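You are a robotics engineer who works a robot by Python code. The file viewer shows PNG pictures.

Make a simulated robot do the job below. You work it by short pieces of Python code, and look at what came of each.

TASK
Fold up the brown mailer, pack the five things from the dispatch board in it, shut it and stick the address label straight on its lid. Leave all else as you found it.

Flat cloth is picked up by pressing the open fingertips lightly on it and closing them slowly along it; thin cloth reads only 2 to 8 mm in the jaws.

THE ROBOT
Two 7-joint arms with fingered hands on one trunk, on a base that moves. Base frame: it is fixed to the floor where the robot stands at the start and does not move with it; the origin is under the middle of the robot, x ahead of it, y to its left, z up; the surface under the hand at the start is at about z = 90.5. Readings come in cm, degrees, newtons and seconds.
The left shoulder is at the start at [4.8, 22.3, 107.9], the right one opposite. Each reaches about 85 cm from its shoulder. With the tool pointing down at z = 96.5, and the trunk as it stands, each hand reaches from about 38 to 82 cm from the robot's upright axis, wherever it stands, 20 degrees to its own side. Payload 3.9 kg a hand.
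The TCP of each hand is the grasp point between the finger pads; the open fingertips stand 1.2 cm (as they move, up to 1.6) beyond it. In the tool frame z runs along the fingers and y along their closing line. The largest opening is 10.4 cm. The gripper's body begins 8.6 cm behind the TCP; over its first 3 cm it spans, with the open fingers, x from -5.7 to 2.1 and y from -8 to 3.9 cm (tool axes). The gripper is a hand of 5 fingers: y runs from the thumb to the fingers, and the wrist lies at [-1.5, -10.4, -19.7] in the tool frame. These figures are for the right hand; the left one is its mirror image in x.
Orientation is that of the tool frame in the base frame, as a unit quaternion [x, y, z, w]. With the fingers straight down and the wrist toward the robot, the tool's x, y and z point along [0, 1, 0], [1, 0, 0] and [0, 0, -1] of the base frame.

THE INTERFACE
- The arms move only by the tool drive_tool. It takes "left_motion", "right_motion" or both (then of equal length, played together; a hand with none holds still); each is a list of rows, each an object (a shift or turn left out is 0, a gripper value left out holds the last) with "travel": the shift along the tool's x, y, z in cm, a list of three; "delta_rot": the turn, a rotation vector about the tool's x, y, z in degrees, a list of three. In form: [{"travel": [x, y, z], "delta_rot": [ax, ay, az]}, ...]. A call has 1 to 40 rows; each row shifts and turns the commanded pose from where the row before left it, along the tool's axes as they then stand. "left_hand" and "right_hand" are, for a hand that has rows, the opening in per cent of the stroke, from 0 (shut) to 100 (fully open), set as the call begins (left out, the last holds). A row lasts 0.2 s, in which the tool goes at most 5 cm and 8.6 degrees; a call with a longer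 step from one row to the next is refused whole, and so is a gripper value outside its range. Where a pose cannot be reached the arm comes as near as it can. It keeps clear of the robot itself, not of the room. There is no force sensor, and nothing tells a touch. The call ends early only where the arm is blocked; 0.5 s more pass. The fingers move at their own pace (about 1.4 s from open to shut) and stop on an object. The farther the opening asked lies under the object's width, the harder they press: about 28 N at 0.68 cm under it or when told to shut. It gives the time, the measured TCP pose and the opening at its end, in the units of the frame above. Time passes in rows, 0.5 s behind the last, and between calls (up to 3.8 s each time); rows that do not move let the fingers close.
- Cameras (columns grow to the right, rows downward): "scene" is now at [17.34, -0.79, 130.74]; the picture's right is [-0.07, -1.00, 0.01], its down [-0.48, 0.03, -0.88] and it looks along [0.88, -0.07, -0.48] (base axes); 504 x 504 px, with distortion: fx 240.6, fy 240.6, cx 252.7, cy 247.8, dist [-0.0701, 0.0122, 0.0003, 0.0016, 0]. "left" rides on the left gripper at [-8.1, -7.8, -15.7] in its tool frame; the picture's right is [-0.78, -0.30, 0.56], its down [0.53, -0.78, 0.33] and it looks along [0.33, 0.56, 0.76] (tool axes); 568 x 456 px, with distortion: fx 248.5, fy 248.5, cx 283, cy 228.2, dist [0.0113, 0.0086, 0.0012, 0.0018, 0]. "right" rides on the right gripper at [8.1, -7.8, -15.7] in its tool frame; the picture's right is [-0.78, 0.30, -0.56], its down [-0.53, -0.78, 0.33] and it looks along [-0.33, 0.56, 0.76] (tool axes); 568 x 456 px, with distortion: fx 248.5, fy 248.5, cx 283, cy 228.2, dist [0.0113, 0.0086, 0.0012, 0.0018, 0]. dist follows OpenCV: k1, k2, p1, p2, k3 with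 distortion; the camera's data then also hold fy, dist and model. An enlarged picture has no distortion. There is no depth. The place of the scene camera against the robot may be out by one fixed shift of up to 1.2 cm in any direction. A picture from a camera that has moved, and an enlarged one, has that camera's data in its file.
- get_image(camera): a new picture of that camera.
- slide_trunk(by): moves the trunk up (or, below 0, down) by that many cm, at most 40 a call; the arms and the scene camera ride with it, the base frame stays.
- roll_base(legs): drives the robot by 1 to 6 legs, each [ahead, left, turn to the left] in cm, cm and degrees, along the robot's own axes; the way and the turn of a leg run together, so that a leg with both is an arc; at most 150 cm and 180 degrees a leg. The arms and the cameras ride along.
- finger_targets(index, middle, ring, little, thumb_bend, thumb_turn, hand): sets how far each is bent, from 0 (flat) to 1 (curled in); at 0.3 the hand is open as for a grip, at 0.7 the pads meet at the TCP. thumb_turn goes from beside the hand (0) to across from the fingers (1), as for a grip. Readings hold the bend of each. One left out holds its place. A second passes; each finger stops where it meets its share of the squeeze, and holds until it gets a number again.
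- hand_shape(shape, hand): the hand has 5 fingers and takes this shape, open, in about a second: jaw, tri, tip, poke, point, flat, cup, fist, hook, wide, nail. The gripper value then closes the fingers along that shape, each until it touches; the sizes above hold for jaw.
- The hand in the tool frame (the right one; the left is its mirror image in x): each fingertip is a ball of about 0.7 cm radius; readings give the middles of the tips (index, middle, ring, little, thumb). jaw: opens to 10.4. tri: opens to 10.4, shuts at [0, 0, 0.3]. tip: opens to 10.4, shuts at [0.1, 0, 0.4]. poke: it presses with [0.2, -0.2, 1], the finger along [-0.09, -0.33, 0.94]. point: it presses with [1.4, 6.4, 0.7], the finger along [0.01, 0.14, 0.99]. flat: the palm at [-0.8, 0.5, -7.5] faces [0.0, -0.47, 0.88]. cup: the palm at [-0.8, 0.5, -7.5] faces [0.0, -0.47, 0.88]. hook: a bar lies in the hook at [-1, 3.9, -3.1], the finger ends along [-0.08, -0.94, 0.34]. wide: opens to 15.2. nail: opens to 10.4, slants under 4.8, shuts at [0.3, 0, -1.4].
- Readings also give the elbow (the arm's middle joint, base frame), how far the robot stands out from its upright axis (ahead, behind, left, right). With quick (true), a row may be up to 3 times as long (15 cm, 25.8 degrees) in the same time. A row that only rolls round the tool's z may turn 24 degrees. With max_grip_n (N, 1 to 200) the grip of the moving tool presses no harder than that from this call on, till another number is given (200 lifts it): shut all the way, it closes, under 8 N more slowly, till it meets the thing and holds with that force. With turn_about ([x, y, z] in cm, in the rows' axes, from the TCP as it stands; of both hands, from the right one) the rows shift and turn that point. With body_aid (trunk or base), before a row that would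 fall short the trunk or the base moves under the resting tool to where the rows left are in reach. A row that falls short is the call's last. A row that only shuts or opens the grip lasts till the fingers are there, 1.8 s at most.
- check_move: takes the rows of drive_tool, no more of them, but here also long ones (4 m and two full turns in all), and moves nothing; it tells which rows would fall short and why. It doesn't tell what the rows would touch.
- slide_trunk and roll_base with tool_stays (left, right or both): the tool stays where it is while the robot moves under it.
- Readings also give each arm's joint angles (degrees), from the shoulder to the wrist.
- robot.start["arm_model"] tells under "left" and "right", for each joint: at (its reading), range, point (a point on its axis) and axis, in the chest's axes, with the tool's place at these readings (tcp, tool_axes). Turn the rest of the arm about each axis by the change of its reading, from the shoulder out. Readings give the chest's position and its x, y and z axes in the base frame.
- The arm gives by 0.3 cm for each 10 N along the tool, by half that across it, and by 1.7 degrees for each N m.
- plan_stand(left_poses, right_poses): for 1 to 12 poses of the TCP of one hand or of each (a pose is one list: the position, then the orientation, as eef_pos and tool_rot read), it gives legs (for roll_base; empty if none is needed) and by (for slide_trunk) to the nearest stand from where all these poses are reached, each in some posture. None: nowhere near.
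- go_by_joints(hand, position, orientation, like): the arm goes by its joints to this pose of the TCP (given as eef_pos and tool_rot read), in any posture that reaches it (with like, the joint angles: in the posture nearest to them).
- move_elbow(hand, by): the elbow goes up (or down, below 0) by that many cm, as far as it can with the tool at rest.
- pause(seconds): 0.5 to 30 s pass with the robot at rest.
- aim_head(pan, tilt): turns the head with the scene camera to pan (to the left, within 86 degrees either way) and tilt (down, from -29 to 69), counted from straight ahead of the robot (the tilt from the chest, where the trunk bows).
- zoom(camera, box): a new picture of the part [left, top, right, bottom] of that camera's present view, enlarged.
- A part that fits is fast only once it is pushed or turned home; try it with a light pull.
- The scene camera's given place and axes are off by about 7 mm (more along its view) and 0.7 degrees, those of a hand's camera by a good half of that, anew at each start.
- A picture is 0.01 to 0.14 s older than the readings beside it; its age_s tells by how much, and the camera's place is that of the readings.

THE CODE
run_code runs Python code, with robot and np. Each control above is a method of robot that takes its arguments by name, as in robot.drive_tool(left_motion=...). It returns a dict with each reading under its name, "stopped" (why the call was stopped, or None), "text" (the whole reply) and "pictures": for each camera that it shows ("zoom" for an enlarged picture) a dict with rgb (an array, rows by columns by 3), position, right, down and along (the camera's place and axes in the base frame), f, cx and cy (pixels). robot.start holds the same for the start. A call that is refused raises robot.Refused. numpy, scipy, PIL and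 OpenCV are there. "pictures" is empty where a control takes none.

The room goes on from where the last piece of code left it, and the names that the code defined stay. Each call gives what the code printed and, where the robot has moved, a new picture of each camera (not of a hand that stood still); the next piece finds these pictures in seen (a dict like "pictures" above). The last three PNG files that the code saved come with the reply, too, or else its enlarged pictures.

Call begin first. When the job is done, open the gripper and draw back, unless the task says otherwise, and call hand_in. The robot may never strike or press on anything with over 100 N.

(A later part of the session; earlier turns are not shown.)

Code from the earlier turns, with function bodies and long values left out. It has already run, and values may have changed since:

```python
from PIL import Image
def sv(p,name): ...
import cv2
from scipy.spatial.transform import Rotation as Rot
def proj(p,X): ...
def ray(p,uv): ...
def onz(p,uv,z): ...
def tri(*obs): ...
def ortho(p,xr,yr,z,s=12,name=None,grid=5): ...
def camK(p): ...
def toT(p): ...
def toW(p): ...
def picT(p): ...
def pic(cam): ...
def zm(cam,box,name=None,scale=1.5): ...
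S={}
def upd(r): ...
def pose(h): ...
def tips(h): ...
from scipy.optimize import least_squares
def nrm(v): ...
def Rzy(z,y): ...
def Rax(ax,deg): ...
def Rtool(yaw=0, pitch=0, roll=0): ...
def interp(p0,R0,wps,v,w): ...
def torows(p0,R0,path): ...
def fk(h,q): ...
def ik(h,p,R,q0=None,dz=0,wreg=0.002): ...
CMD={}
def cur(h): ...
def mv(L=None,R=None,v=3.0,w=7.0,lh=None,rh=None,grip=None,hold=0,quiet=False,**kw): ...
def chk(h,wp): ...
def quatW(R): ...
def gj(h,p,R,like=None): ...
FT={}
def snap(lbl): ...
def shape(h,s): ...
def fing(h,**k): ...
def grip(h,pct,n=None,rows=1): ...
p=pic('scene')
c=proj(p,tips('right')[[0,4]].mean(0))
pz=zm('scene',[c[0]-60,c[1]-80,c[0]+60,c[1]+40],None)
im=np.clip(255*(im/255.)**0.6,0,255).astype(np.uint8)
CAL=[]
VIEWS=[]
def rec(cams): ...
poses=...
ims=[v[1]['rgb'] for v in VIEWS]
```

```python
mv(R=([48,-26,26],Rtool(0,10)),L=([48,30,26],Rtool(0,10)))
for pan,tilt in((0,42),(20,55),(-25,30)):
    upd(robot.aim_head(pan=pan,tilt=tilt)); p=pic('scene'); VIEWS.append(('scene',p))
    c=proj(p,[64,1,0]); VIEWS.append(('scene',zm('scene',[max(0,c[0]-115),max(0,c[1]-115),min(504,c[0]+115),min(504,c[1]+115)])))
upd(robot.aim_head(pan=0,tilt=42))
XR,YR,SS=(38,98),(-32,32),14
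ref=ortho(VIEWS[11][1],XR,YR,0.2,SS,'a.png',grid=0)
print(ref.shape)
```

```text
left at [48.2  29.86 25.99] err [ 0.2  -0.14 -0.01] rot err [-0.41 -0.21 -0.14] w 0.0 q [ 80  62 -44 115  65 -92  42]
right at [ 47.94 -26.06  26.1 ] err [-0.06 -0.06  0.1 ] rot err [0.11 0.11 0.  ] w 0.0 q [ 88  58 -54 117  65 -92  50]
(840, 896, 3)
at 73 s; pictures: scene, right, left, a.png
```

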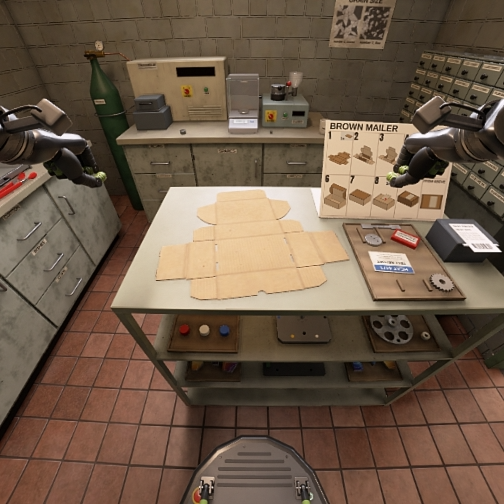

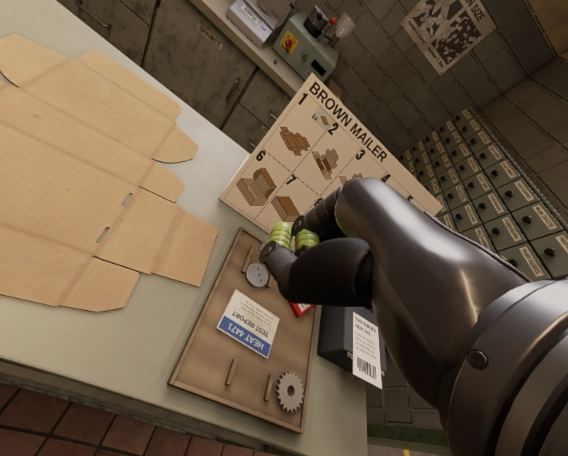

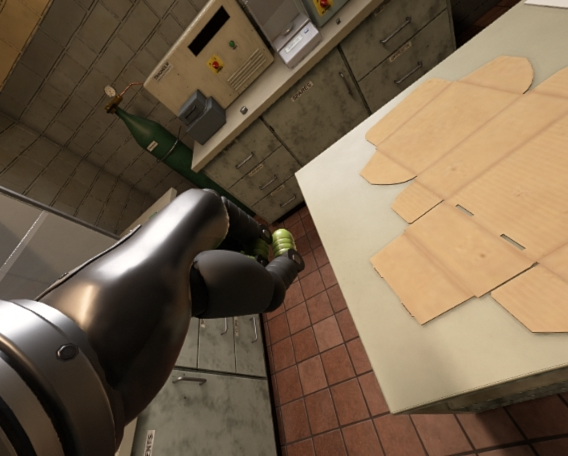

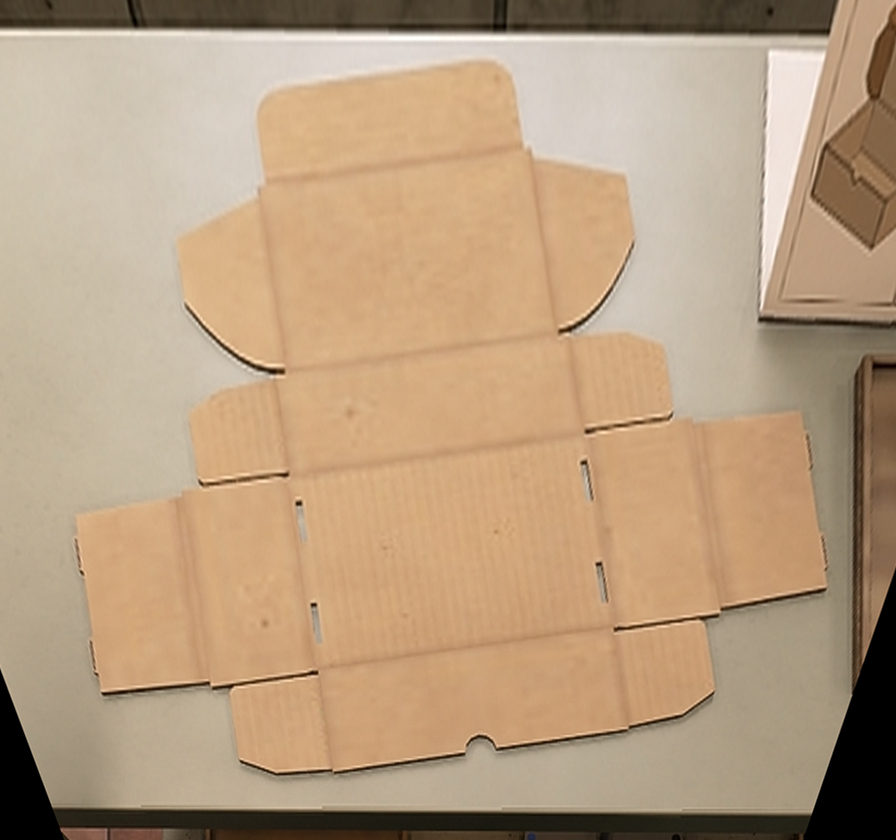

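```python
FE=[(301,521),(315,622),(587,480),(601,582),(481,742),(240,762),(276,771),(713,690),(686,712),(102,690),(77,514),(801,412),(826,589),(178,241),(626,175),(262,95),(505,64),(192,408),(630,333),(262,196),(530,155),(234,688),(704,622),(200,484),(672,417),(284,374),(562,332)]
def feat(im):
    f=im.astype(np.float32); s=f.sum(2)+30
    o=(f[...,0]-f[...,2])/s
    g=(f[...,0]-f[...,1])/s
    return np.clip((g-0.01)/0.06,0,1)*np.clip((f[...,0]-90)/60,0,1)
fr=feat(ref); OBS=[]
def px2T(u,v): return np.array([XR[1]-v/SS,YR[1]-u/SS,0.2])
for vi,(cam,p) in enumerate(VIEWS):
    fo=feat(ortho(p,XR,YR,0.2,SS,grid=0)); n=0; ds=[]
    for fi,(u,v) in enumerate(FE):
        h_=30; m=24
        if v-h_-m<0 or u-h_-m<0 or u+h_+m>=fo.shape[1] or v+h_+m>=fo.shape[0]: continue
        res=cv2.matchTemplate(fo[v-h_-m:v+h_+m+1,u-h_-m:u+h_+m+1],fr[v-h_:v+h_+1,u-h_:u+h_+1],cv2.TM_CCOEFF_NORMED)
        _,mx,_,loc=cv2.minMaxLoc(res)
        if mx<0.85 or min(loc)==0 or max(loc)==2*m: continue
        X=px2T(u+loc[0]-m,v+loc[1]-m); uv=proj(p,X)
        if not(8<uv[0]<p['rgb'].shape[1]-8 and 8<uv[1]<p['rgb'].shape[0]-8): continue
        OBS.append((vi,fi,uv)); n+=1; ds.append((loc[0]-m,loc[1]-m))
    print(vi,cam,n,np.median(ds,0)/SS if n else None)
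def corr(p,x,Rc=None):
    # x: rotvec (base-camera axes), shift (base-camera axes); Rc = axes of the unzoomed camera
    K,d,R,c=camK(p); Rc=R if Rc is None else Rc
    D=Rot.from_rotvec(Rc.T@x[:3]).as_matrix()
    q=dict(p); R2=R@D.T; q['right'],q['down'],q['along']=R2; q['position']=c+Rc.T@x[3:]
    return q
RC={}
for vi,(cam,p) in enumerate(VIEWS):
    RC[vi]=camK(VIEWS[vi-1][1])[2] if (cam=='scene' and vi%2==1) else camK(p)[2]
ci={'left':0,'right':1,'scene':2}
nv=len(VIEWS);nf=len(FE)
X0=np.array([px2T(*f) for f in FE])
def unpack(x): return x[:18].reshape(3,6),x[18:18+nf*3].reshape(nf,3),x[18+nf*3:18+nf*3+nv*6].reshape(nv,6),x[-1]
byv={vi:[(fi,uv) for v_,fi,uv in OBS if v_==vi] for vi in range(nv)}
def resid(x):
    C,X,V,z0=unpack(x); out=[]
    for vi,(cam,p) in enumerate(VIEWS):
        if not byv[vi]: continue
        vv=V[vi-1] if (cam=='scene' and vi%2==1) else V[vi]
        q=corr(p,C[ci[cam]]+vv,RC[vi]); idx=[f for f,_ in byv[vi]]; uv=np.array([u for _,u in byv[vi]])
        dist=np.linalg.norm(X[idx]-q['position'],axis=1)
        out.append(((proj(q,X[idx])-uv)*dist[:,None]/p['f']/0.08).ravel())
    out.append((C/np.array([[.007]*3+[.4]*3]*2+[[.012]*3+[.8]*3])).ravel())
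    out.append((V/np.array([.003]*3+[.1]*3)).ravel())
    out.append((X[:,2]-z0)/0.1)
    return np.concatenate(out)
x0=np.r_[np.zeros(18),X0.ravel(),np.zeros(nv*6),0.2]
sol=least_squares(resid,x0,loss='soft_l1',x_scale='jac')
C,X,V,z0=unpack(sol.x); print(np.degrees(C[:,:3]),C[:,3:],z0); print(X); print(np.degrees(V[:,:3]).std(0),V[:,3:].std(0)); print(np.sqrt(np.mean(sol.fun[:2*len(OBS)]**2))*0.08)
```

```text
0 left 17 [-1.36  0.07]
1 right 18 [-0.82  0.14]
2 left 15 [-0.86  0.57]
3 right 13 [-0.64 -0.21]
4 left 12 [-0.86  0.75]
5 right 12 [-0.79  0.  ]
6 left 21 [-1.21  0.57]
7 right 20 [-0.57  0.29]
8 left 18 [-1.11  0.79]
9 right 19 [-0.71  0.07]
10 scene 20 [-0.07  0.07]
11 scene 27 [0. 0.]
12 scene 20 [ 0.18 -0.14]
13 scene 27 [ 0.21 -0.29]
14 scene 20 [-0.43  0.18]
15 scene 26 [-0.36  0.21]
[[ 0.06 -0.15 -0.03]
 [-0.01 -0.1  -0.13]
 [ 0.12  0.01 -0.18]] [[ 0.11 -0.66 -0.37]
 [ 0.31 -0.02 -0.34]
 [-0.65 -0.12  0.48]] 0.6300876348205108
[[ 60.57  11.     0.65]
 [ 53.42   9.98   0.67]
 [ 63.56  -9.16   0.67]
 [ 56.36 -10.14   0.66]
 [ 44.95  -1.7    0.66]
 [ 43.52  15.24   0.63]
 [ 42.89  12.74   0.63]
 [ 48.69 -18.06   0.66]
 [ 47.12 -16.15   0.63]
 [ 48.53  24.98   0.66]
 [ 61.11  26.82   0.6 ]
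 [ 68.62 -24.39   0.52]
 [ 55.91 -26.05   0.62]
 [ 80.43  19.79   0.64]
 [ 85.22 -11.85   0.68]
 [ 90.77  13.84   0.68]
 [ 93.03  -3.3    0.68]
 [ 68.7   18.75   0.55]
 [ 74.02 -12.21   0.66]
 [ 83.73  13.84   0.59]
 [ 86.76  -5.06   0.59]
 [ 48.81  15.71   0.62]
 [ 53.55 -17.47   0.6 ]
 [ 63.25  18.19   0.56]
 [ 68.1  -15.16   0.6 ]
 [ 71.05  12.35   0.65]
 [ 74.13  -7.44   0.62]]
[0.05 0.13 0.06] [0.05 0.04 0.05]
0.13684688544130194
at 73 s; pictures: none, as the robot has not moved
```

```python
CC={k:C[i].copy() for k,i in ci.items()}; BLX=X.copy()
def pic(cam):
    p=picT(robot.get_image(camera=cam)['pictures'][cam]); return corr(p,CC[cam])
def zm(cam,box,name=None,scale=1.5,gamma=1):
    p0=picT(robot.get_image(camera=cam)['pictures'][cam])
    H,W=p0['rgb'].shape[:2]
    b=[int(max(0,box[0])),int(max(0,box[1])),int(min(W,box[2])),int(min(H,box[3]))]
    p=corr(picT(robot.zoom(camera=cam,box=b)['pictures']['zoom']),CC[cam],camK(p0)[2])
    if name:
        a=p['rgb'] if gamma==1 else np.clip(255*(p['rgb']/255.)**gamma,0,255).astype(np.uint8)
        im=Image.fromarray(a)
        if scale!=1: im=im.resize((int(im.width*scale),int(im.height*scale)),Image.LANCZOS)
        im.save(name)
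    return p
def look(cam,X,rad,name=None,scale=1.5,gamma=1):
    p=pic(cam); c=proj(p,X); h_=p['f']*rad/((np.asarray(X,float)-p['position'])@p['along'])
    H,W=p['rgb'].shape[:2]; h_=min(h_,H/2)
    c=np.clip(c,[h_,h_],[W-h_,H-h_])
    return zm(cam,[c[0]-h_,c[1]-h_,c[0]+h_,c[1]+h_],name,scale,gamma)
shape('right','poke');shape('left','poke')
mv(R=([45,-22,4],Rtool(0,0)),L=([44,23,4],Rtool(0,0)))
for z in (2.4,2.1,1.9,1.7,1.5,1.3,1.1):
    mv(R=([45,-22,z],None),L=([44,23,z],None),v=0.5,quiet=True)
    print(z,pose('left')[0],tips('left')[0],S['left_fingertips'][0],'|',pose('right')[0],tips('right')[0],S['right_fingertips'][0])
```

```text
left at [43.64 23.3   3.97] err [-0.36  0.3  -0.03] rot err [ 0.28  0.36 -0.04] w 0.0 q [ 57  60 -58 127  45 -82  60]
right at [ 44.9  -21.65   3.93] err [-0.1   0.35 -0.07] rot err [ 0.18 -0.14 -0.04] w 0.0 q [ 64  58 -67 124  45 -80  64]
2.4 [44.06 23.12  2.29] [43.95 22.89  2.03] [-0.23, -0.11, 0.26] | [ 44.97 -22.12   2.41] [ 44.95 -21.86   2.06] [0.26, -0.02, 0.35]
2.1 [44.06 22.89  2.19] [43.95 22.66  1.93] [-0.23, -0.11, 0.26] | [ 45.16 -22.02   2.21] [ 45.14 -21.76   1.86] [0.26, -0.02, 0.35]
1.9 [43.99 22.99  1.89] [43.89 22.76  1.63] [-0.23, -0.11, 0.26] | [ 44.77 -21.8    2.01] [ 44.75 -21.54   1.66] [0.26, -0.02, 0.35]
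1.7 [43.97 22.94  1.65] [43.85 22.71  1.39] [-0.23, -0.11, 0.26] | [ 45.16 -22.03   1.55] [ 45.14 -21.77   1.2 ] [0.26, -0.02, 0.35]
1.5 [43.97 22.97  1.58] [43.86 22.74  1.32] [-0.23, -0.11, 0.26] | [ 45.04 -22.13   1.57] [ 45.03 -21.87   1.22] [0.26, -0.02, 0.35]
1.3 [43.99 23.11  1.33] [43.88 22.88  1.07] [-0.23, -0.11, 0.26] | [ 44.87 -21.95   1.37] [ 44.85 -21.69   1.02] [0.26, -0.02, 0.35]
1.1 [44.07 22.89  1.08] [43.97 22.66  0.82] [-0.23, -0.11, 0.26] | [ 45.12 -22.03   1.05] [ 44.99 -21.75   0.79] [0.28, -0.13, 0.26]
at 84 s; pictures: scene, right, left
```

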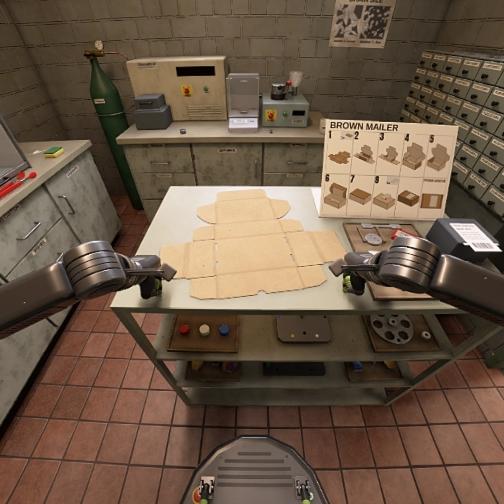

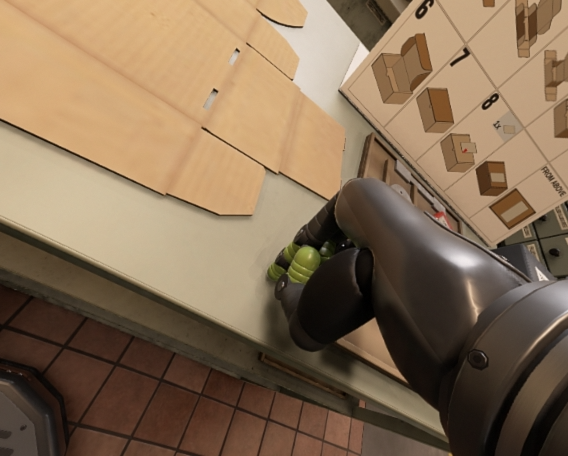

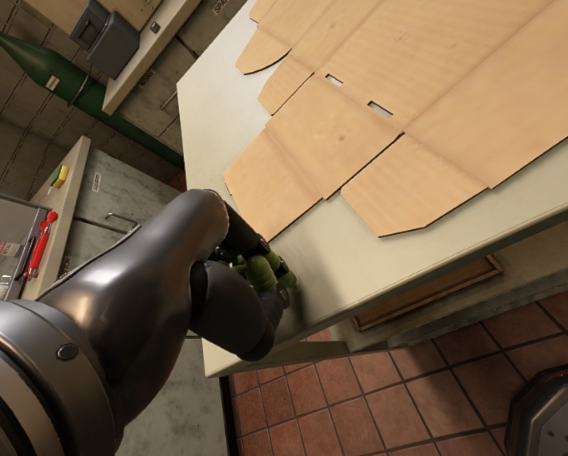

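```python
def rel(**k):
    a={h+'_motion':[{'travel':[float(x) for x in pose(h)[1].T@np.array(d,float)]}] for h,d in k.items()}
    return upd(robot.drive_tool(**a))
def pr(): print(pose('left')[0],tips('left')[0],S['left_fingertips'][0],'|',pose('right')[0],tips('right')[0],S['right_fingertips'][0])
for i in range(3): rel(left=[0,0,-0.1],right=[0,0,-0.1 if i<2 else 0]); pr()
for i in range(6): rel(left=[0,0,0],right=[0,0,0]); pr()
for i in range(5): rel(left=[0,0,0.1],right=[0,0,0.1]); pr()
```

```text
[44.04 22.88  1.03] [43.93 22.65  0.77] [-0.23, -0.11, 0.26] | [ 45.21 -21.9    1.02] [ 45.08 -21.62   0.76] [0.28, -0.13, 0.26]
[44.09 22.91  1.04] [43.97 22.57  0.77] [-0.34, -0.12, 0.27] | [ 45.02 -21.86   1.09] [ 44.99 -21.63   0.81] [0.23, -0.03, 0.28]
[44.01 22.82  0.97] [43.9  22.63  0.74] [-0.19, -0.11, 0.23] | [ 45.02 -21.84   1.06] [ 44.98 -21.61   0.78] [0.23, -0.03, 0.28]
[44.05 22.94  1.1 ] [44.01 22.81  0.8 ] [-0.13, -0.04, 0.3] | [ 44.99 -22.01   1.09] [ 45.12 -21.82   0.75] [0.19, 0.13, 0.34]
[44.06 22.94  1.1 ] [44.02 22.81  0.8 ] [-0.13, -0.04, 0.3] | [ 44.99 -22.01   1.09] [ 45.12 -21.82   0.75] [0.19, 0.13, 0.34]
[44.06 22.95  1.1 ] [44.02 22.82  0.8 ] [-0.13, -0.04, 0.3] | [ 45.04 -22.03   1.11] [ 45.17 -21.84   0.77] [0.19, 0.13, 0.34]
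[44.04 22.95  1.1 ] [44.   22.82  0.8 ] [-0.13, -0.04, 0.3] | [ 45.03 -22.04   1.1 ] [ 45.16 -21.85   0.76] [0.19, 0.13, 0.34]
[44.05 22.94  1.1 ] [44.01 22.81  0.8 ] [-0.13, -0.04, 0.3] | [ 44.95 -22.1    0.97] [ 44.75 -21.75   0.75] [0.35, -0.2, 0.22]
[44.07 22.94  1.11] [44.13 22.72  0.81] [-0.22, 0.06, 0.3] | [ 44.95 -22.1    0.97] [ 44.75 -21.75   0.75] [0.35, -0.2, 0.22]
[44.05 22.95  1.13] [44.11 22.73  0.83] [-0.22, 0.06, 0.3] | [ 45.18 -22.1    1.11] [ 45.16 -21.91   0.79] [0.19, -0.02, 0.32]
[44.03 22.95  1.15] [44.25 22.79  0.83] [-0.16, 0.22, 0.32] | [ 45.16 -22.08   1.11] [ 45.14 -21.89   0.79] [0.19, -0.02, 0.32]
[44.06 22.95  1.13] [44.34 22.74  0.9 ] [-0.22, 0.28, 0.23] | [ 45.17 -22.1    1.14] [ 45.15 -21.91   0.82] [0.19, -0.02, 0.32]
[44.06 22.97  1.11] [43.89 22.67  0.96] [-0.29, -0.17, 0.15] | [ 45.09 -22.13   1.32] [ 45.06 -21.8    1.07] [0.33, -0.03, 0.25]
[43.97 22.88  1.16] [43.85 22.69  0.96] [-0.19, -0.12, 0.2] | [ 45.13 -22.25   1.36] [ 45.1  -21.92   1.11] [0.33, -0.03, 0.25]
at 94 s; pictures: scene
```

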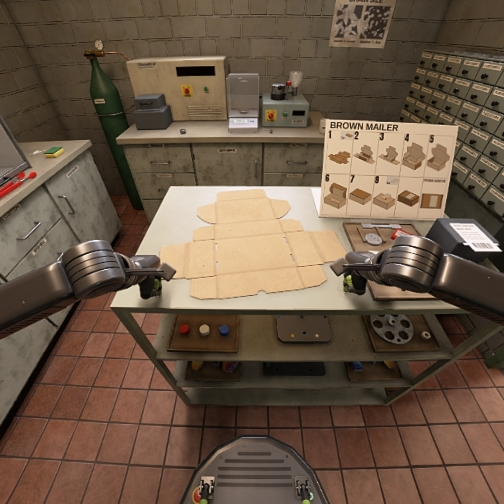

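```python
rel(left=[0,0,4.5],right=[0,0,4.5]); rel(left=[0,0,4.5],right=[0,0,4.5])
CMD.clear()
gj('left',[46,26,14],Rtool(0,0),S['left_joint angles']); gj('right',[48,-20,14],Rtool(0,0),S['right_joint angles'])
BASE_ON_CMD=True
shape('right','fist');shape('left','fist')
for R_,p_ in((Rtool(35,55),[55,-12,9]),):
    print(ik('right',np.array(p_,float),R_)); print(chk('right',(p_,R_)))
def mir(R_): return np.diag([1,-1,1])@R_@np.diag([-1,1,1])
print(chk('left',([55,16,9],mir(Rtool(35,55)))))
```

```text
left [45.99 25.99 14.03] [ 69.  60. -50. 120.  60. -90.  50.]
right [ 48.16 -20.02  14.05] [ 78.  50. -61. 117.  57. -92.  59.]
(array([ 29.3 ,  44.39, -38.14, 109.22,  16.96, -10.92,  34.34]), np.float64(0.0018135450423347383))
every row is in reach
right fingertips at the last pose, as now bent (base frame): [[60.3, 18.4, 102.4], [60.7, 17.0, 102.2], [60.6, 15.4, 102.3], [60.8, 14.2, 102.4], [64.0, 21.4, 102.1]]
every row is in reach
left fingertips at the last pose, as now bent (base frame): [[69.4, 50.0, 102.1], [70.6, 50.9, 101.9], [71.3, 52.5, 102.1], [72.0, 53.4, 102.3], [70.9, 45.6, 102.4]]
at 101 s; pictures: scene, right, left
```

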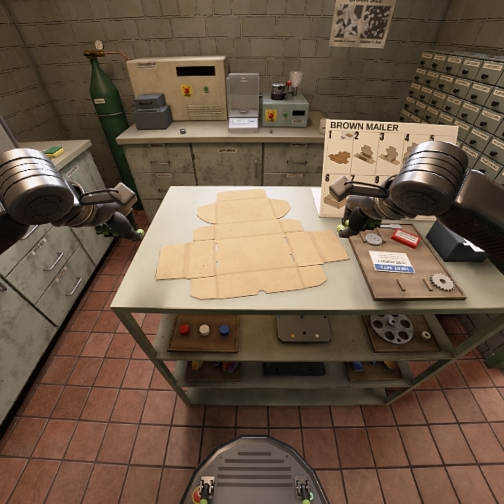

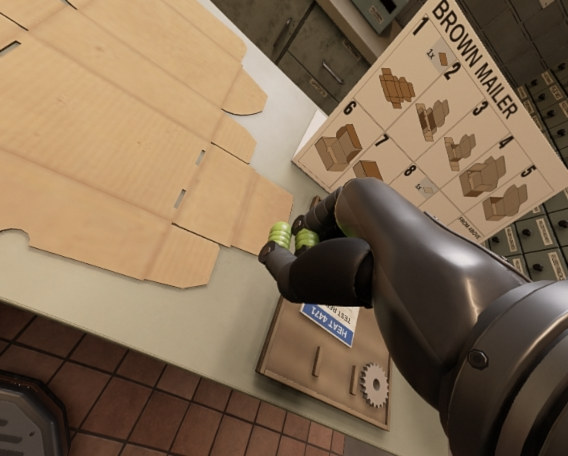

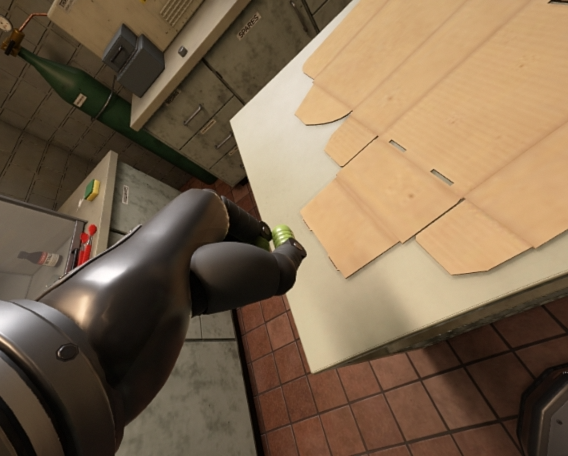

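```python
mv(R=([55,-14,9],Rtool(25,55)),L=([55,20,9],mir(Rtool(25,55))))
for cam in('left','right'): VIEWS.append((cam,picT(robot.get_image(camera=cam)['pictures'][cam])))
print(pic('right')['position'],pic('left')['position'])
look('right',[45,-2,0.2],3.5,'a.png')
look('right',[47,-14,0.2],4,'b.png')
look('left',[50,22,0.2],5,'c.png');
```

```text
left at [54.88 20.11  8.86] err [-0.12  0.11 -0.14] rot err [-0.05 -0.09  0.  ] w 0.0 q [ 22  53 -32 112 -13 -13  67]
right at [ 55.09 -14.04   9.07] err [ 0.09 -0.04  0.07] rot err [-0.11 -0.14 -0.17] w 0.0 q [ 34  50 -49 114 -25 -25  80]
[ 35.64 -14.2   11.84] [35.37 19.58 11.93]
at 103 s; pictures: scene, right, left, a.png, b.png, c.png
```

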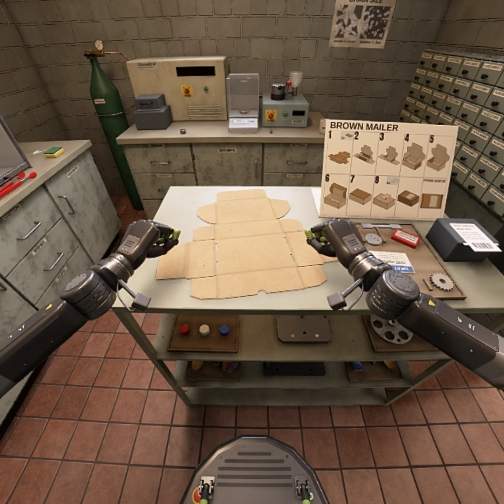

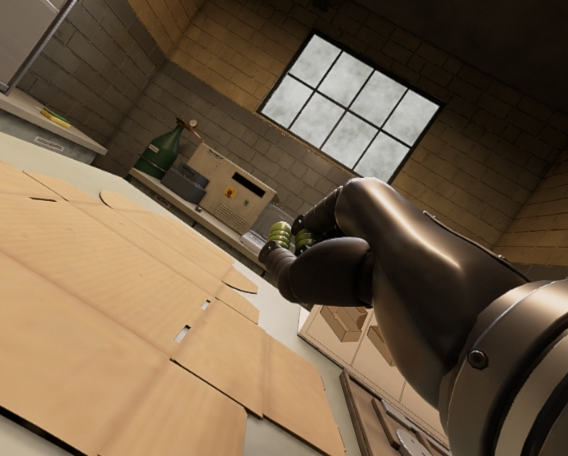

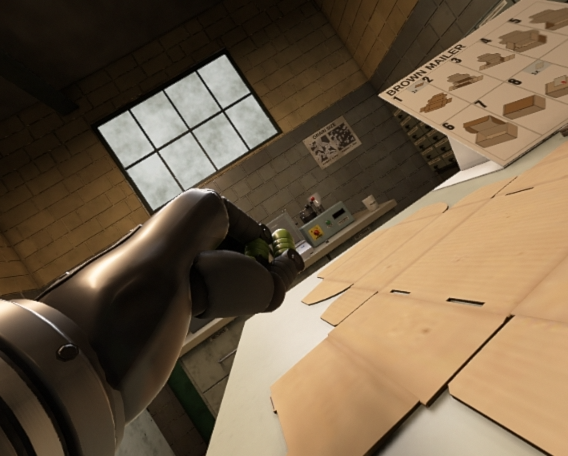

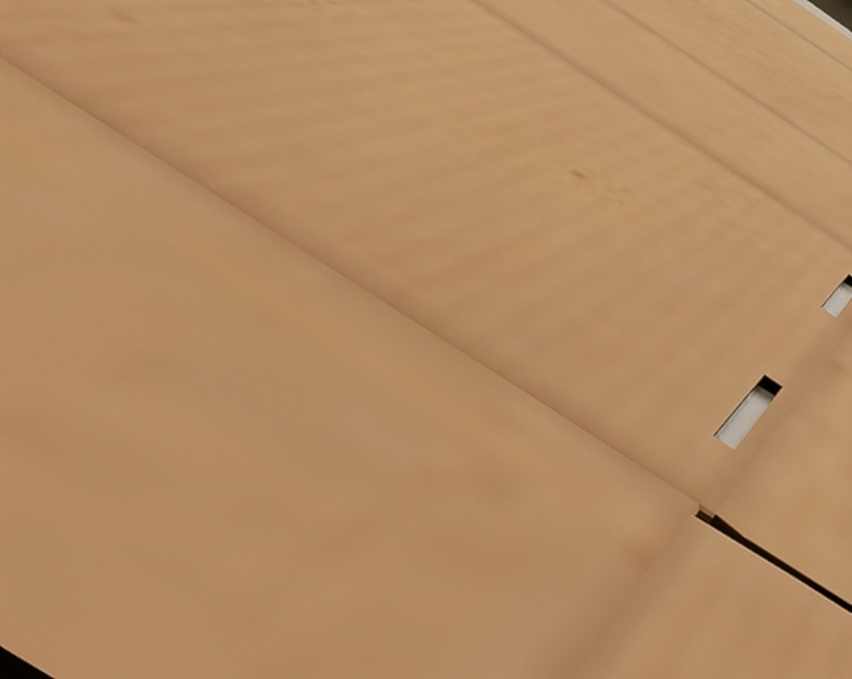

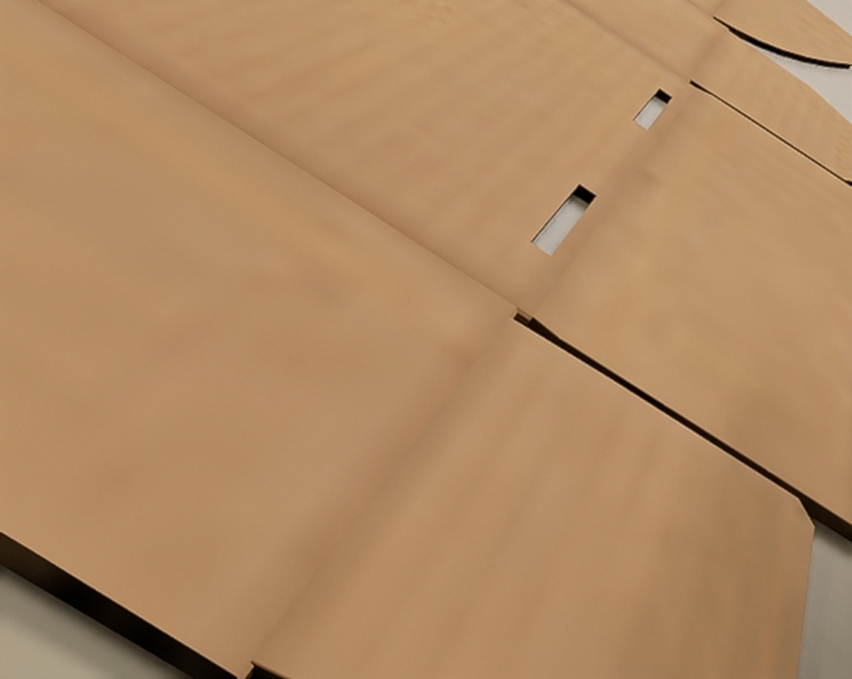

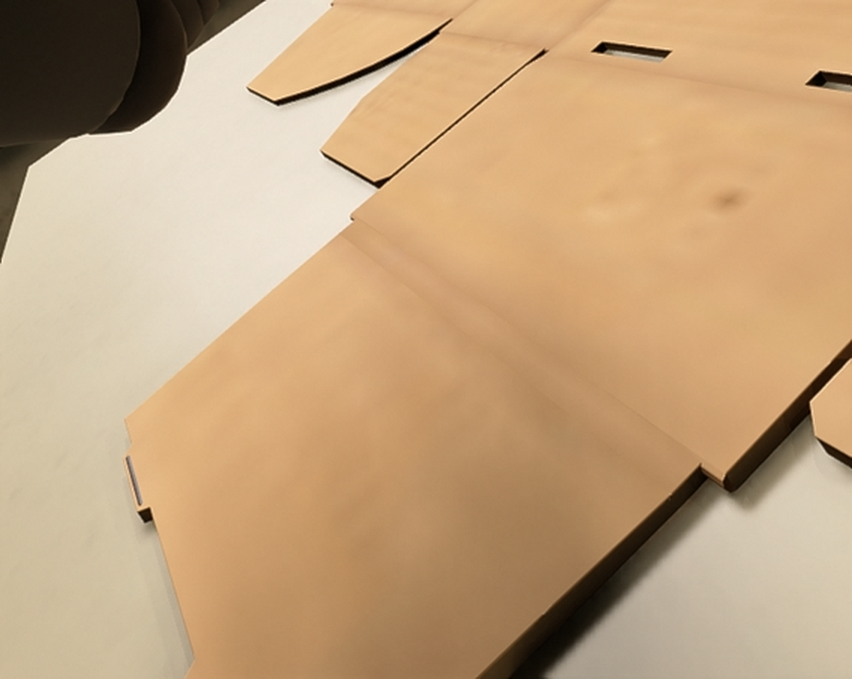

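```python
mv(R=([52,-12,9],Rtool(35,35)),L=([52,18,9],mir(Rtool(35,35))))
for cam in('left','right'): VIEWS.append((cam,picT(robot.get_image(camera=cam)['pictures'][cam])))
look('right',[45,-2,0.2],3,'b.png')
for vi in range(16,20):
    cam,p0_=VIEWS[vi]; p=corr(p0_,CC[cam]); RC[vi]=camK(p0_)[2]
    fo=feat(ortho(p,XR,YR,0.63,SS,grid=0)); n=0; ds=[]
    for fi,(u,v) in enumerate(FE):
        h_=30; m=24
        if v-h_-m<0 or u-h_-m<0 or u+h_+m>=fo.shape[1] or v+h_+m>=fo.shape[0]: continue
        res=cv2.matchTemplate(fo[v-h_-m:v+h_+m+1,u-h_-m:u+h_+m+1],fr[v-h_:v+h_+1,u-h_:u+h_+1],cv2.TM_CCOEFF_NORMED)
        _,mx,_,loc=cv2.minMaxLoc(res)
        if mx<0.8 or min(loc)==0 or max(loc)==2*m: continue
        X=px2T(u+loc[0]-m,v+loc[1]-m); X[2]=0.63; uv=proj(p,X)
        if not(8<uv[0]<p['rgb'].shape[1]-8 and 8<uv[1]<p['rgb'].shape[0]-8) or np.linalg.norm(X-p['position'])>42: continue
        OBS.append((vi,fi,uv)); n+=1; ds.append(X-BLX[fi])
    print(vi,cam,n,np.median(ds,0) if n else None)
nv=len(VIEWS); byv={vi:[(fi,uv) for v_,fi,uv in OBS if v_==vi] for vi in range(nv)}
x0=np.r_[C.ravel(),BLX.ravel(),np.zeros(nv*6),0.6]
for pri in (5,0.05):
    sol=least_squares(lambda x:np.r_[resid(x),(x[-1]-0.35)/pri],x0,loss='soft_l1',x_scale='jac')
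    C,X,V,z0=unpack(sol.x); print(np.degrees(C[:,:3]),C[:,3:],z0,sol.cost)
CC={k:C[i].copy() for k,i in ci.items()}; BLX=X.copy(); print(BLX[:5])
```

```text
left at [51.91 18.04  8.85] err [-0.09  0.04 -0.15] rot err [-0.26  0.15  0.14] w 0.0 q [ 68  68 -79 116  32 -17  48]
right at [ 52.12 -11.95   8.96] err [ 0.12  0.05 -0.04] rot err [-0.21  0.27 -0.15] w 0.0 q [ 69  58 -80 118  21 -28  59]
16 left 7 [-0.6   0.02  0.01]
17 right 8 [-0.67 -0.21 -0.  ]
18 left 9 [-0.16 -0.05 -0.  ]
19 right 10 [-0.35 -0.13 -0.02]
[[ 0.08 -0.12 -0.03]
 [ 0.01 -0.06 -0.1 ]
 [ 0.12  0.02 -0.18]] [[ 0.24 -0.57 -0.19]
 [ 0.21  0.11 -0.13]
 [-0.6   0.07  0.62]] 0.39588243278500046 255.49445811564618
[[ 0.08 -0.13 -0.04]
 [ 0.01 -0.06 -0.1 ]
 [ 0.12  0.02 -0.18]] [[ 0.25 -0.55 -0.18]
 [ 0.2   0.12 -0.12]
 [-0.6   0.09  0.63]] 0.3596420344205052 255.58134130124174
[[ 60.51  10.95   0.39]
 [ 53.38   9.92   0.41]
 [ 63.53  -9.23   0.38]
 [ 56.31 -10.23   0.38]
 [ 44.93  -1.76   0.39]]
at 105 s; pictures: scene, right, left, b.png
```

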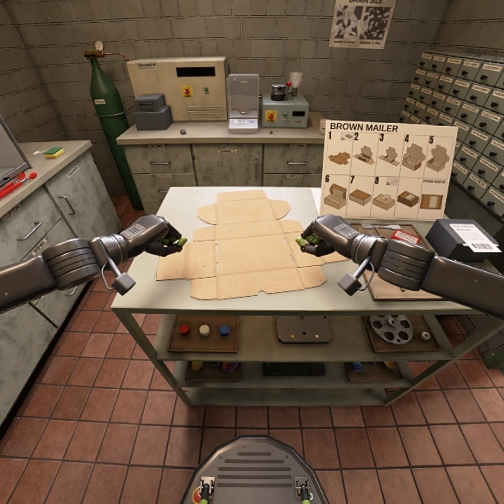

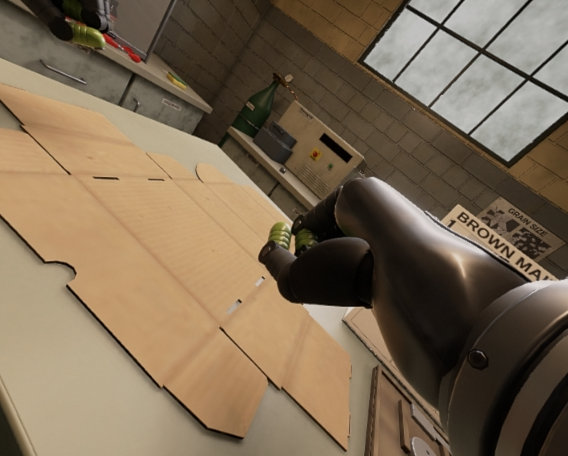

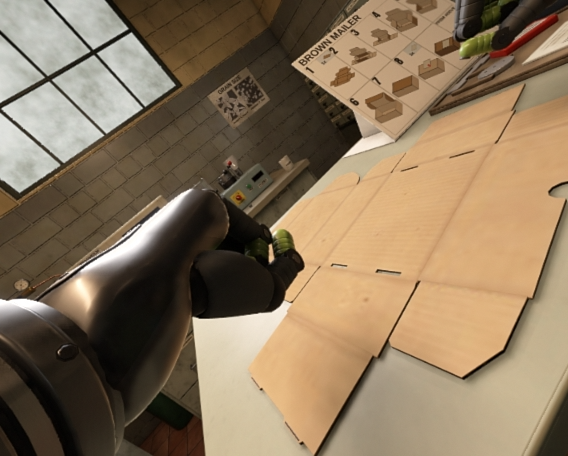

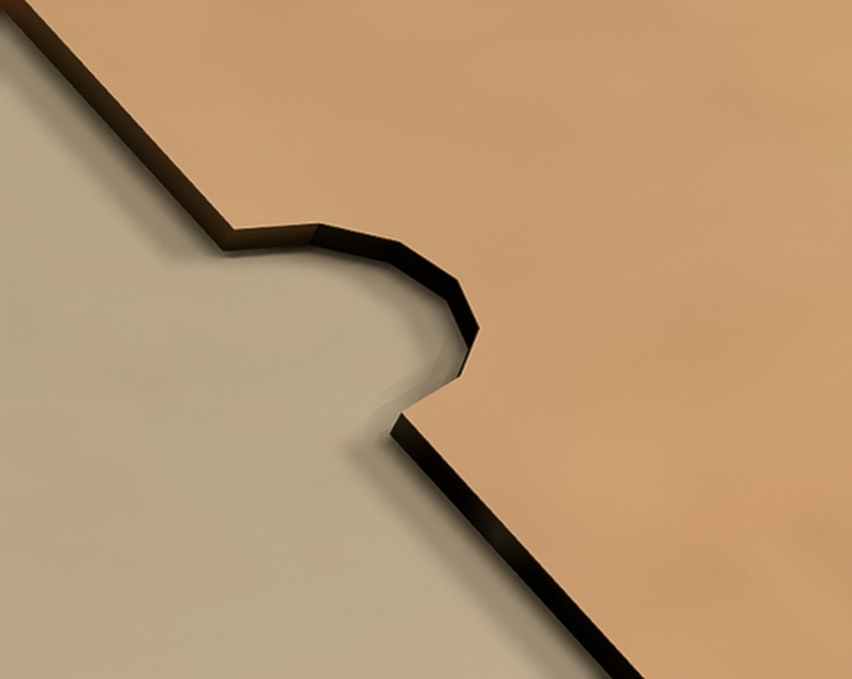

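```python
BOX={'c':np.array([58.43,0.35,0.07]),'a':8.39}
def RB(): return Rax([0,0,1],BOX['a'])
def B(u,v=None,w=None):
    x=np.asarray(u,float) if v is None else np.array([u,v,w],float)
    return BOX['c']+x@RB().T
def toB(p): return (np.asarray(p,float)-BOX['c'])@RB()
def picB(p):
    q=dict(p); q['position']=toB(p['position'])
    for k in('right','down','along'): q[k]=np.asarray(p[k])@RB()
    return q
print(toB(BLX))
p=corr(VIEWS[11][1],CC['scene'],RC[11])
ortho(picB(p),(-16,37),(-28,28),0.3,20,'a.png',grid=2);
```

```text
[[  3.6   10.18   0.32]
 [ -3.6   10.2    0.34]
 [  3.65 -10.22   0.31]
 [ -3.64 -10.16   0.31]
 [-13.66  -0.12   0.32]
 [-12.63  16.84   0.3 ]
 [-13.59  14.49   0.28]
 [-12.36 -16.85   0.32]
 [-13.64 -14.72   0.3 ]
 [ -6.25  25.76   0.32]
 [  6.47  25.74   0.26]
 [  6.41 -26.03   0.21]
 [ -6.4  -25.81   0.29]
 [ 24.56  15.97   0.31]
 [ 24.69 -16.05   0.34]
 [ 33.93   8.57   0.34]
 [ 33.67  -8.73   0.34]
 [ 12.79  16.64   0.23]
 [ 13.57 -14.78   0.31]
 [ 26.96   9.59   0.25]
 [ 27.21  -9.55   0.25]
 [ -7.33  16.54   0.3 ]
 [ -7.48 -16.96   0.29]
 [  7.32  16.89   0.23]
 [  7.27 -16.82   0.27]
 [ 14.3   10.03   0.24]
 [ 14.38 -10.08   0.27]]
at 105 s; pictures: a.png
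```

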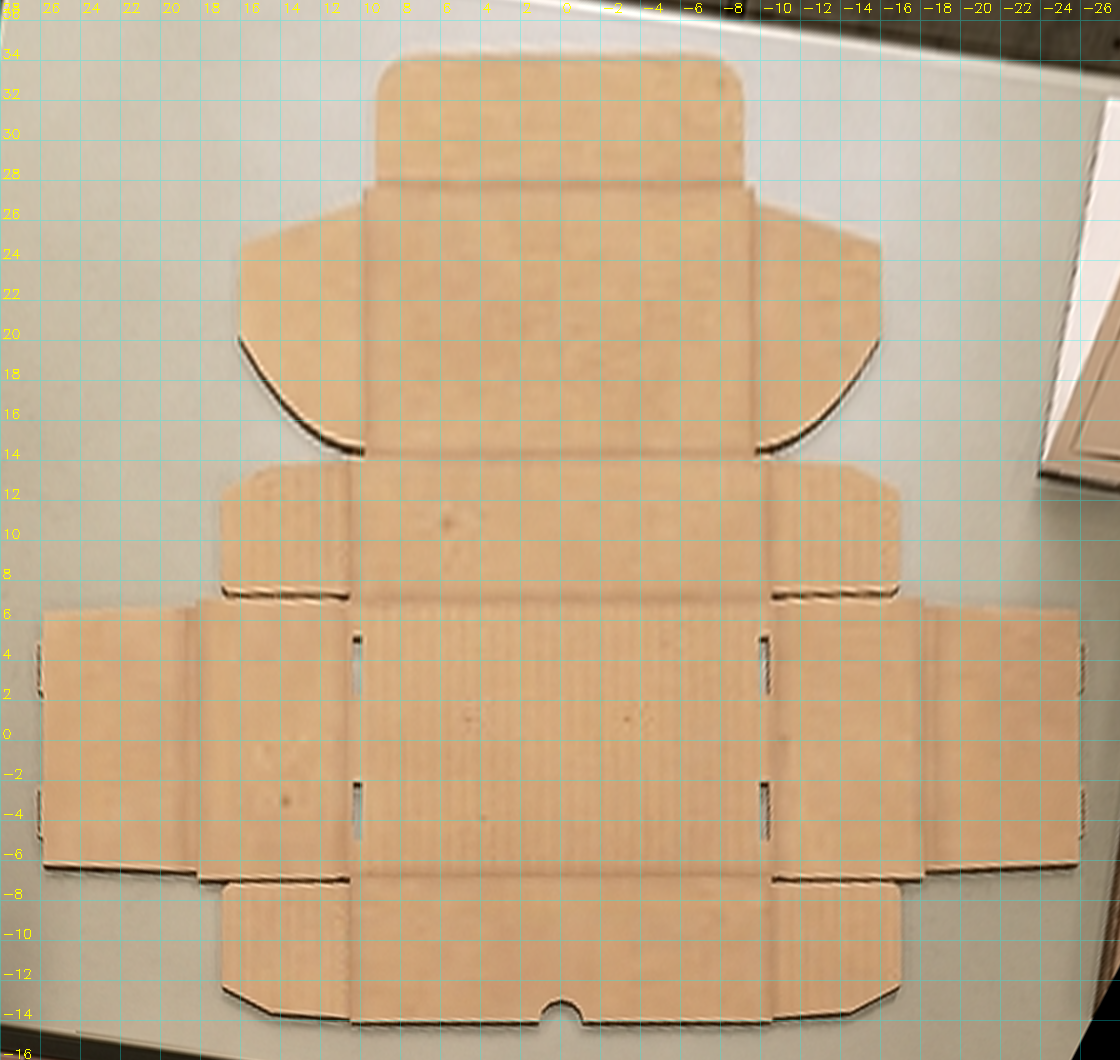

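```python
def RBt(yaw=0,pitch=0,roll=0): return RB()@Rtool(yaw,pitch,roll)
def place(tip,X,R): return (np.asarray(X,float)-R@np.asarray(tip,float),R)
def ft(h,i=None):
    a=np.array(S[h+'_fingertips']); return a if i is None else a[i]
mv(R=([46,-14,14],RBt(0,0)),L=([52,18,14],RBt(-45,0)))
shape('left','jaw'); grip('left',55); print(ft('left'))
shape('right','nail'); grip('right',45); print(ft('right'))
fing('right',index=0.0); print(ft('right'),S['right_bend'])
mv(L=(B(2.5,5,4),RBt(-60)),R=place(ft('right',4),B(-16,-5,3),RBt(0)))
print(toB(tips('left')),toB(tips('right')))
```

```text
left at [52.02 18.16 13.95] err [ 0.02  0.16 -0.05] rot err [-0.12 -0.22 -0.18] w 0.0 q [105  52 -97 101  90 -56  14]
right at [ 45.95 -13.86  13.87] err [-0.05  0.14 -0.13] rot err [-0.19  0.13  0.04] w 0.0 q [ 94  47 -81 120  63 -83  65]
[[-0.63  3.61  0.33]
 [ 1.07  3.57  0.39]
 [ 2.85  3.6   0.06]
 [ 4.21  3.59 -0.99]
 [ 0.03 -3.61  0.3 ]]
[[ 0.02  2.99 -1.35]
 [-0.74 -0.32 -4.7 ]
 [-2.51 -0.69 -5.62]
 [-3.63 -0.85 -6.22]
 [ 0.15 -3.14 -1.43]]
[[ 0.87  6.18 -1.02]
 [-0.74 -0.32 -4.7 ]
 [-2.51 -0.69 -5.62]
 [-3.63 -0.85 -6.22]
 [ 0.13 -3.09 -1.54]] [0.33, 0.93, 0.95, 0.96, 0.39, 1.0]
left at [60.13  5.71  4.05] err [-0.04  0.05 -0.02] rot err [0.2  0.1  0.19] w 5.73 q [ 90  26 -96  71  96 -47  -9]
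right at [46.37 -6.76  1.49] err [-0.04 -0.15 -0.04] rot err [-0.25  0.03  0.2 ] w 11.27 q [ 81  34 -91 115  43 -78  77]
[[3.74 1.62 3.64]
 [5.19 2.51 3.58]
 [6.74 3.38 3.91]
 [7.91 4.07 4.96]
 [0.68 8.19 3.69]] [[ -3.37  -4.18   3.82]
 [-13.28  -5.99   6.12]
 [-13.64  -7.76   7.05]
 [-13.8   -8.88   7.66]
 [-16.06  -5.15   2.96]]
at 115 s; pictures: scene, right, left
```

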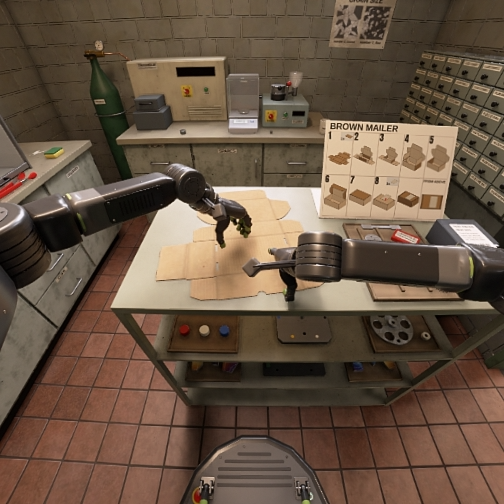

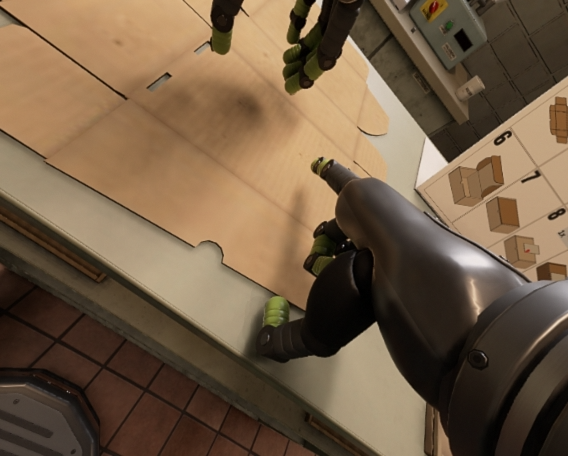

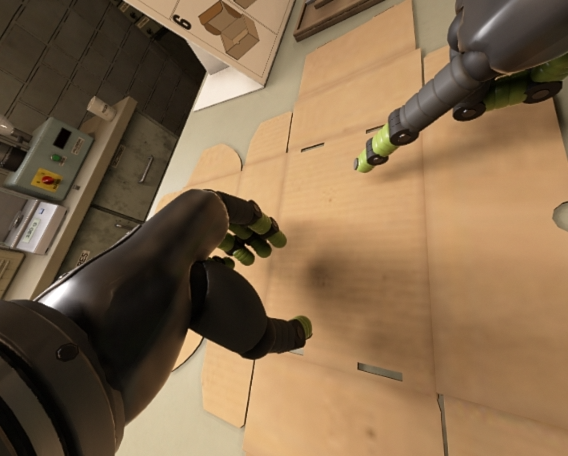

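```python
print(ft('left'),ft('right'))
TN=np.array([0.1,-3.1,-1.47])
mv(L=(B(1.5,5,1.15),None),R=place(TN,B(-16,-5,0.7),RBt(0)),v=0.8)
print(toB(tips('left')),toB(tips('right')))
look('right',B(-14.3,-5,0.3),3,'a.png')
mv(R=place(TN,B(-14.3,-5,0.7),RBt(0)),v=0.3)
print(toB(tips('right')))
look('right',B(-14.3,-5,0.3),3,'b.png');
```

```text
[[-0.63  3.61  0.33]
 [ 1.07  3.57  0.39]
 [ 2.85  3.6   0.06]
 [ 4.21  3.59 -0.99]
 [ 0.03 -3.61  0.3 ]] [[ 1.05  9.6  -2.42]
 [-0.74 -0.32 -4.7 ]
 [-2.51 -0.69 -5.62]
 [-3.63 -0.85 -6.22]
 [ 0.13 -3.09 -1.54]]
left at [59.24  5.38  1.51] err [ 0.05 -0.13  0.29] rot err [-0.2  -0.1   0.33] w 5.7 q [ 88  26 -97  73  93 -44  -6]
right at [46.31 -6.55 -0.59] err [-0.1   0.03  0.11] rot err [-0.19  0.13  0.2 ] w 11.33 q [ 79  34 -92 114  40 -76  78]
[[ 2.81  1.43  1.12]
 [ 4.26  2.32  1.06]
 [ 5.81  3.19  1.39]
 [ 6.98  3.89  2.44]
 [-0.26  7.99  1.13]] [[ -3.39  -3.96   1.73]
 [-13.3   -5.78   4.04]
 [-13.66  -7.55   4.97]
 [-13.82  -8.67   5.57]
 [-16.08  -4.93   0.89]]
right at [47.83 -6.4  -0.58] err [-0.27 -0.07  0.12] rot err [-0.23  0.28  0.2 ] w 11.43 q [ 79  33 -91 110  41 -75  75]
[[ -1.87  -4.04   1.71]
 [-11.77  -5.86   4.05]
 [-12.13  -7.62   4.98]
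 [-12.28  -8.74   5.59]
 [-14.64  -5.04   0.76]]
at 118 s; pictures: scene, right, left, a.png, b.png
```

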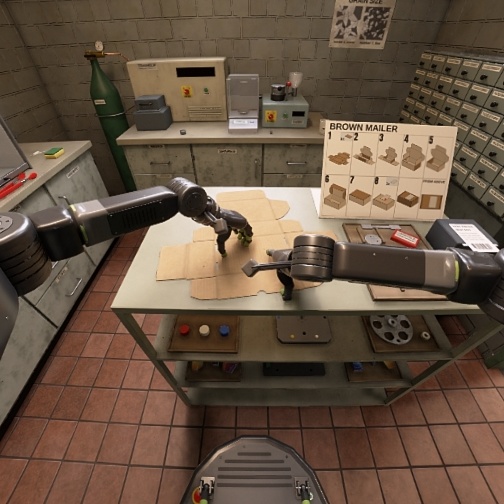

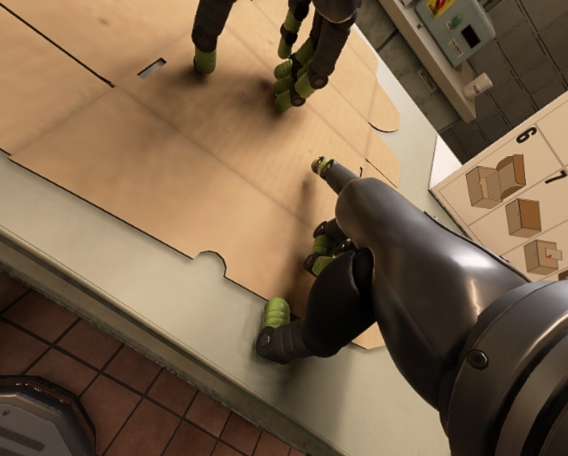

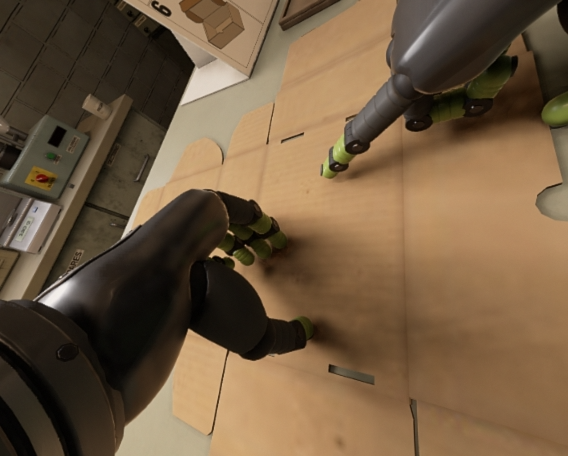

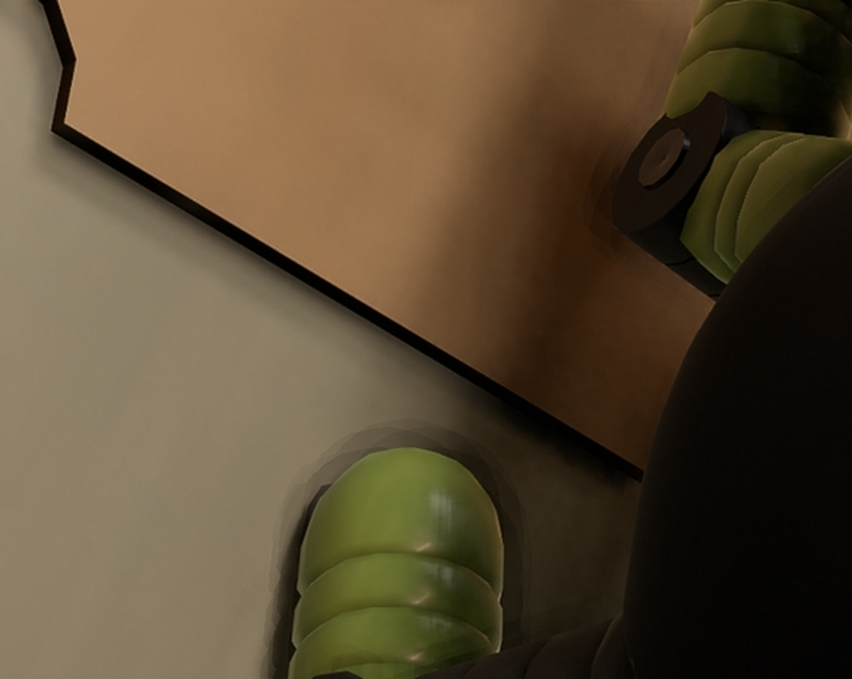

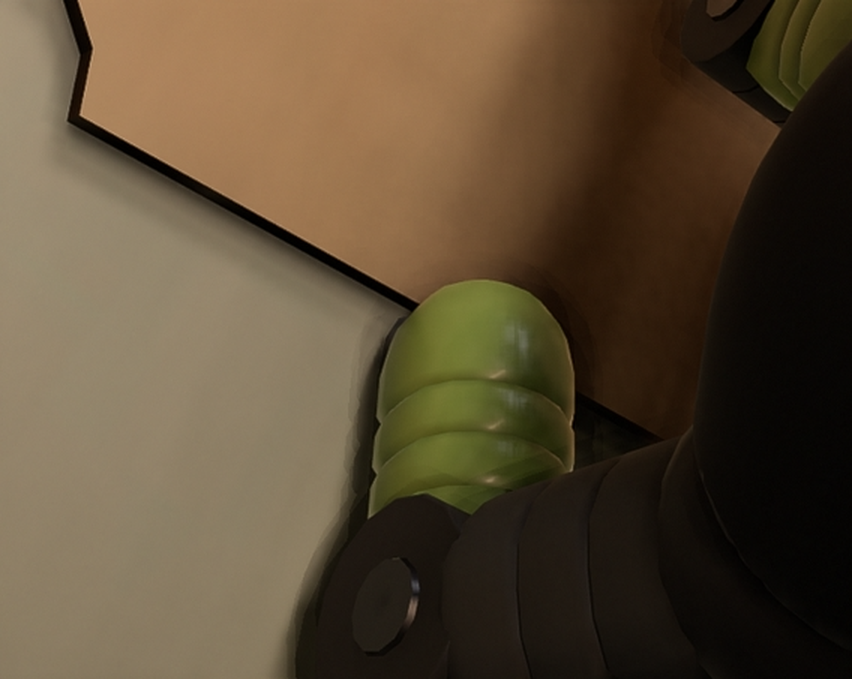

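```python
def fw(ang,r,off=0,v=-5):
    # point at radius r along the front wall raised by ang, off = distance on its outer side
    a=np.radians(ang); return B(-6.8-r*np.cos(a)-off*np.sin(a),v,0.15+r*np.sin(a)-off*np.cos(a))
mv(R=[place(TN,fw(a,7.55,-0.55),RBt(0)) for a in (3,6,9,12,15)],v=0.3)
print(toB(tips('right')))
look('left',B(-13,-4,1.5),5,'a.png')
look('right',B(-14.3,-4,1.5),4,'b.png');
```

```text
right at [48.36 -6.16  1.29] err [-0.08  0.12  0.05] rot err [-0.13  0.22  0.2 ] w 11.32 q [ 80  32 -90 110  44 -76  74]
[[ -1.3   -3.88   3.6 ]
 [-11.21  -5.7    5.92]
 [-11.57  -7.47   6.85]
 [-11.72  -8.59   7.45]
 [-14.05  -4.87   2.73]]
at 120 s; pictures: scene, right, a.png, b.png
```

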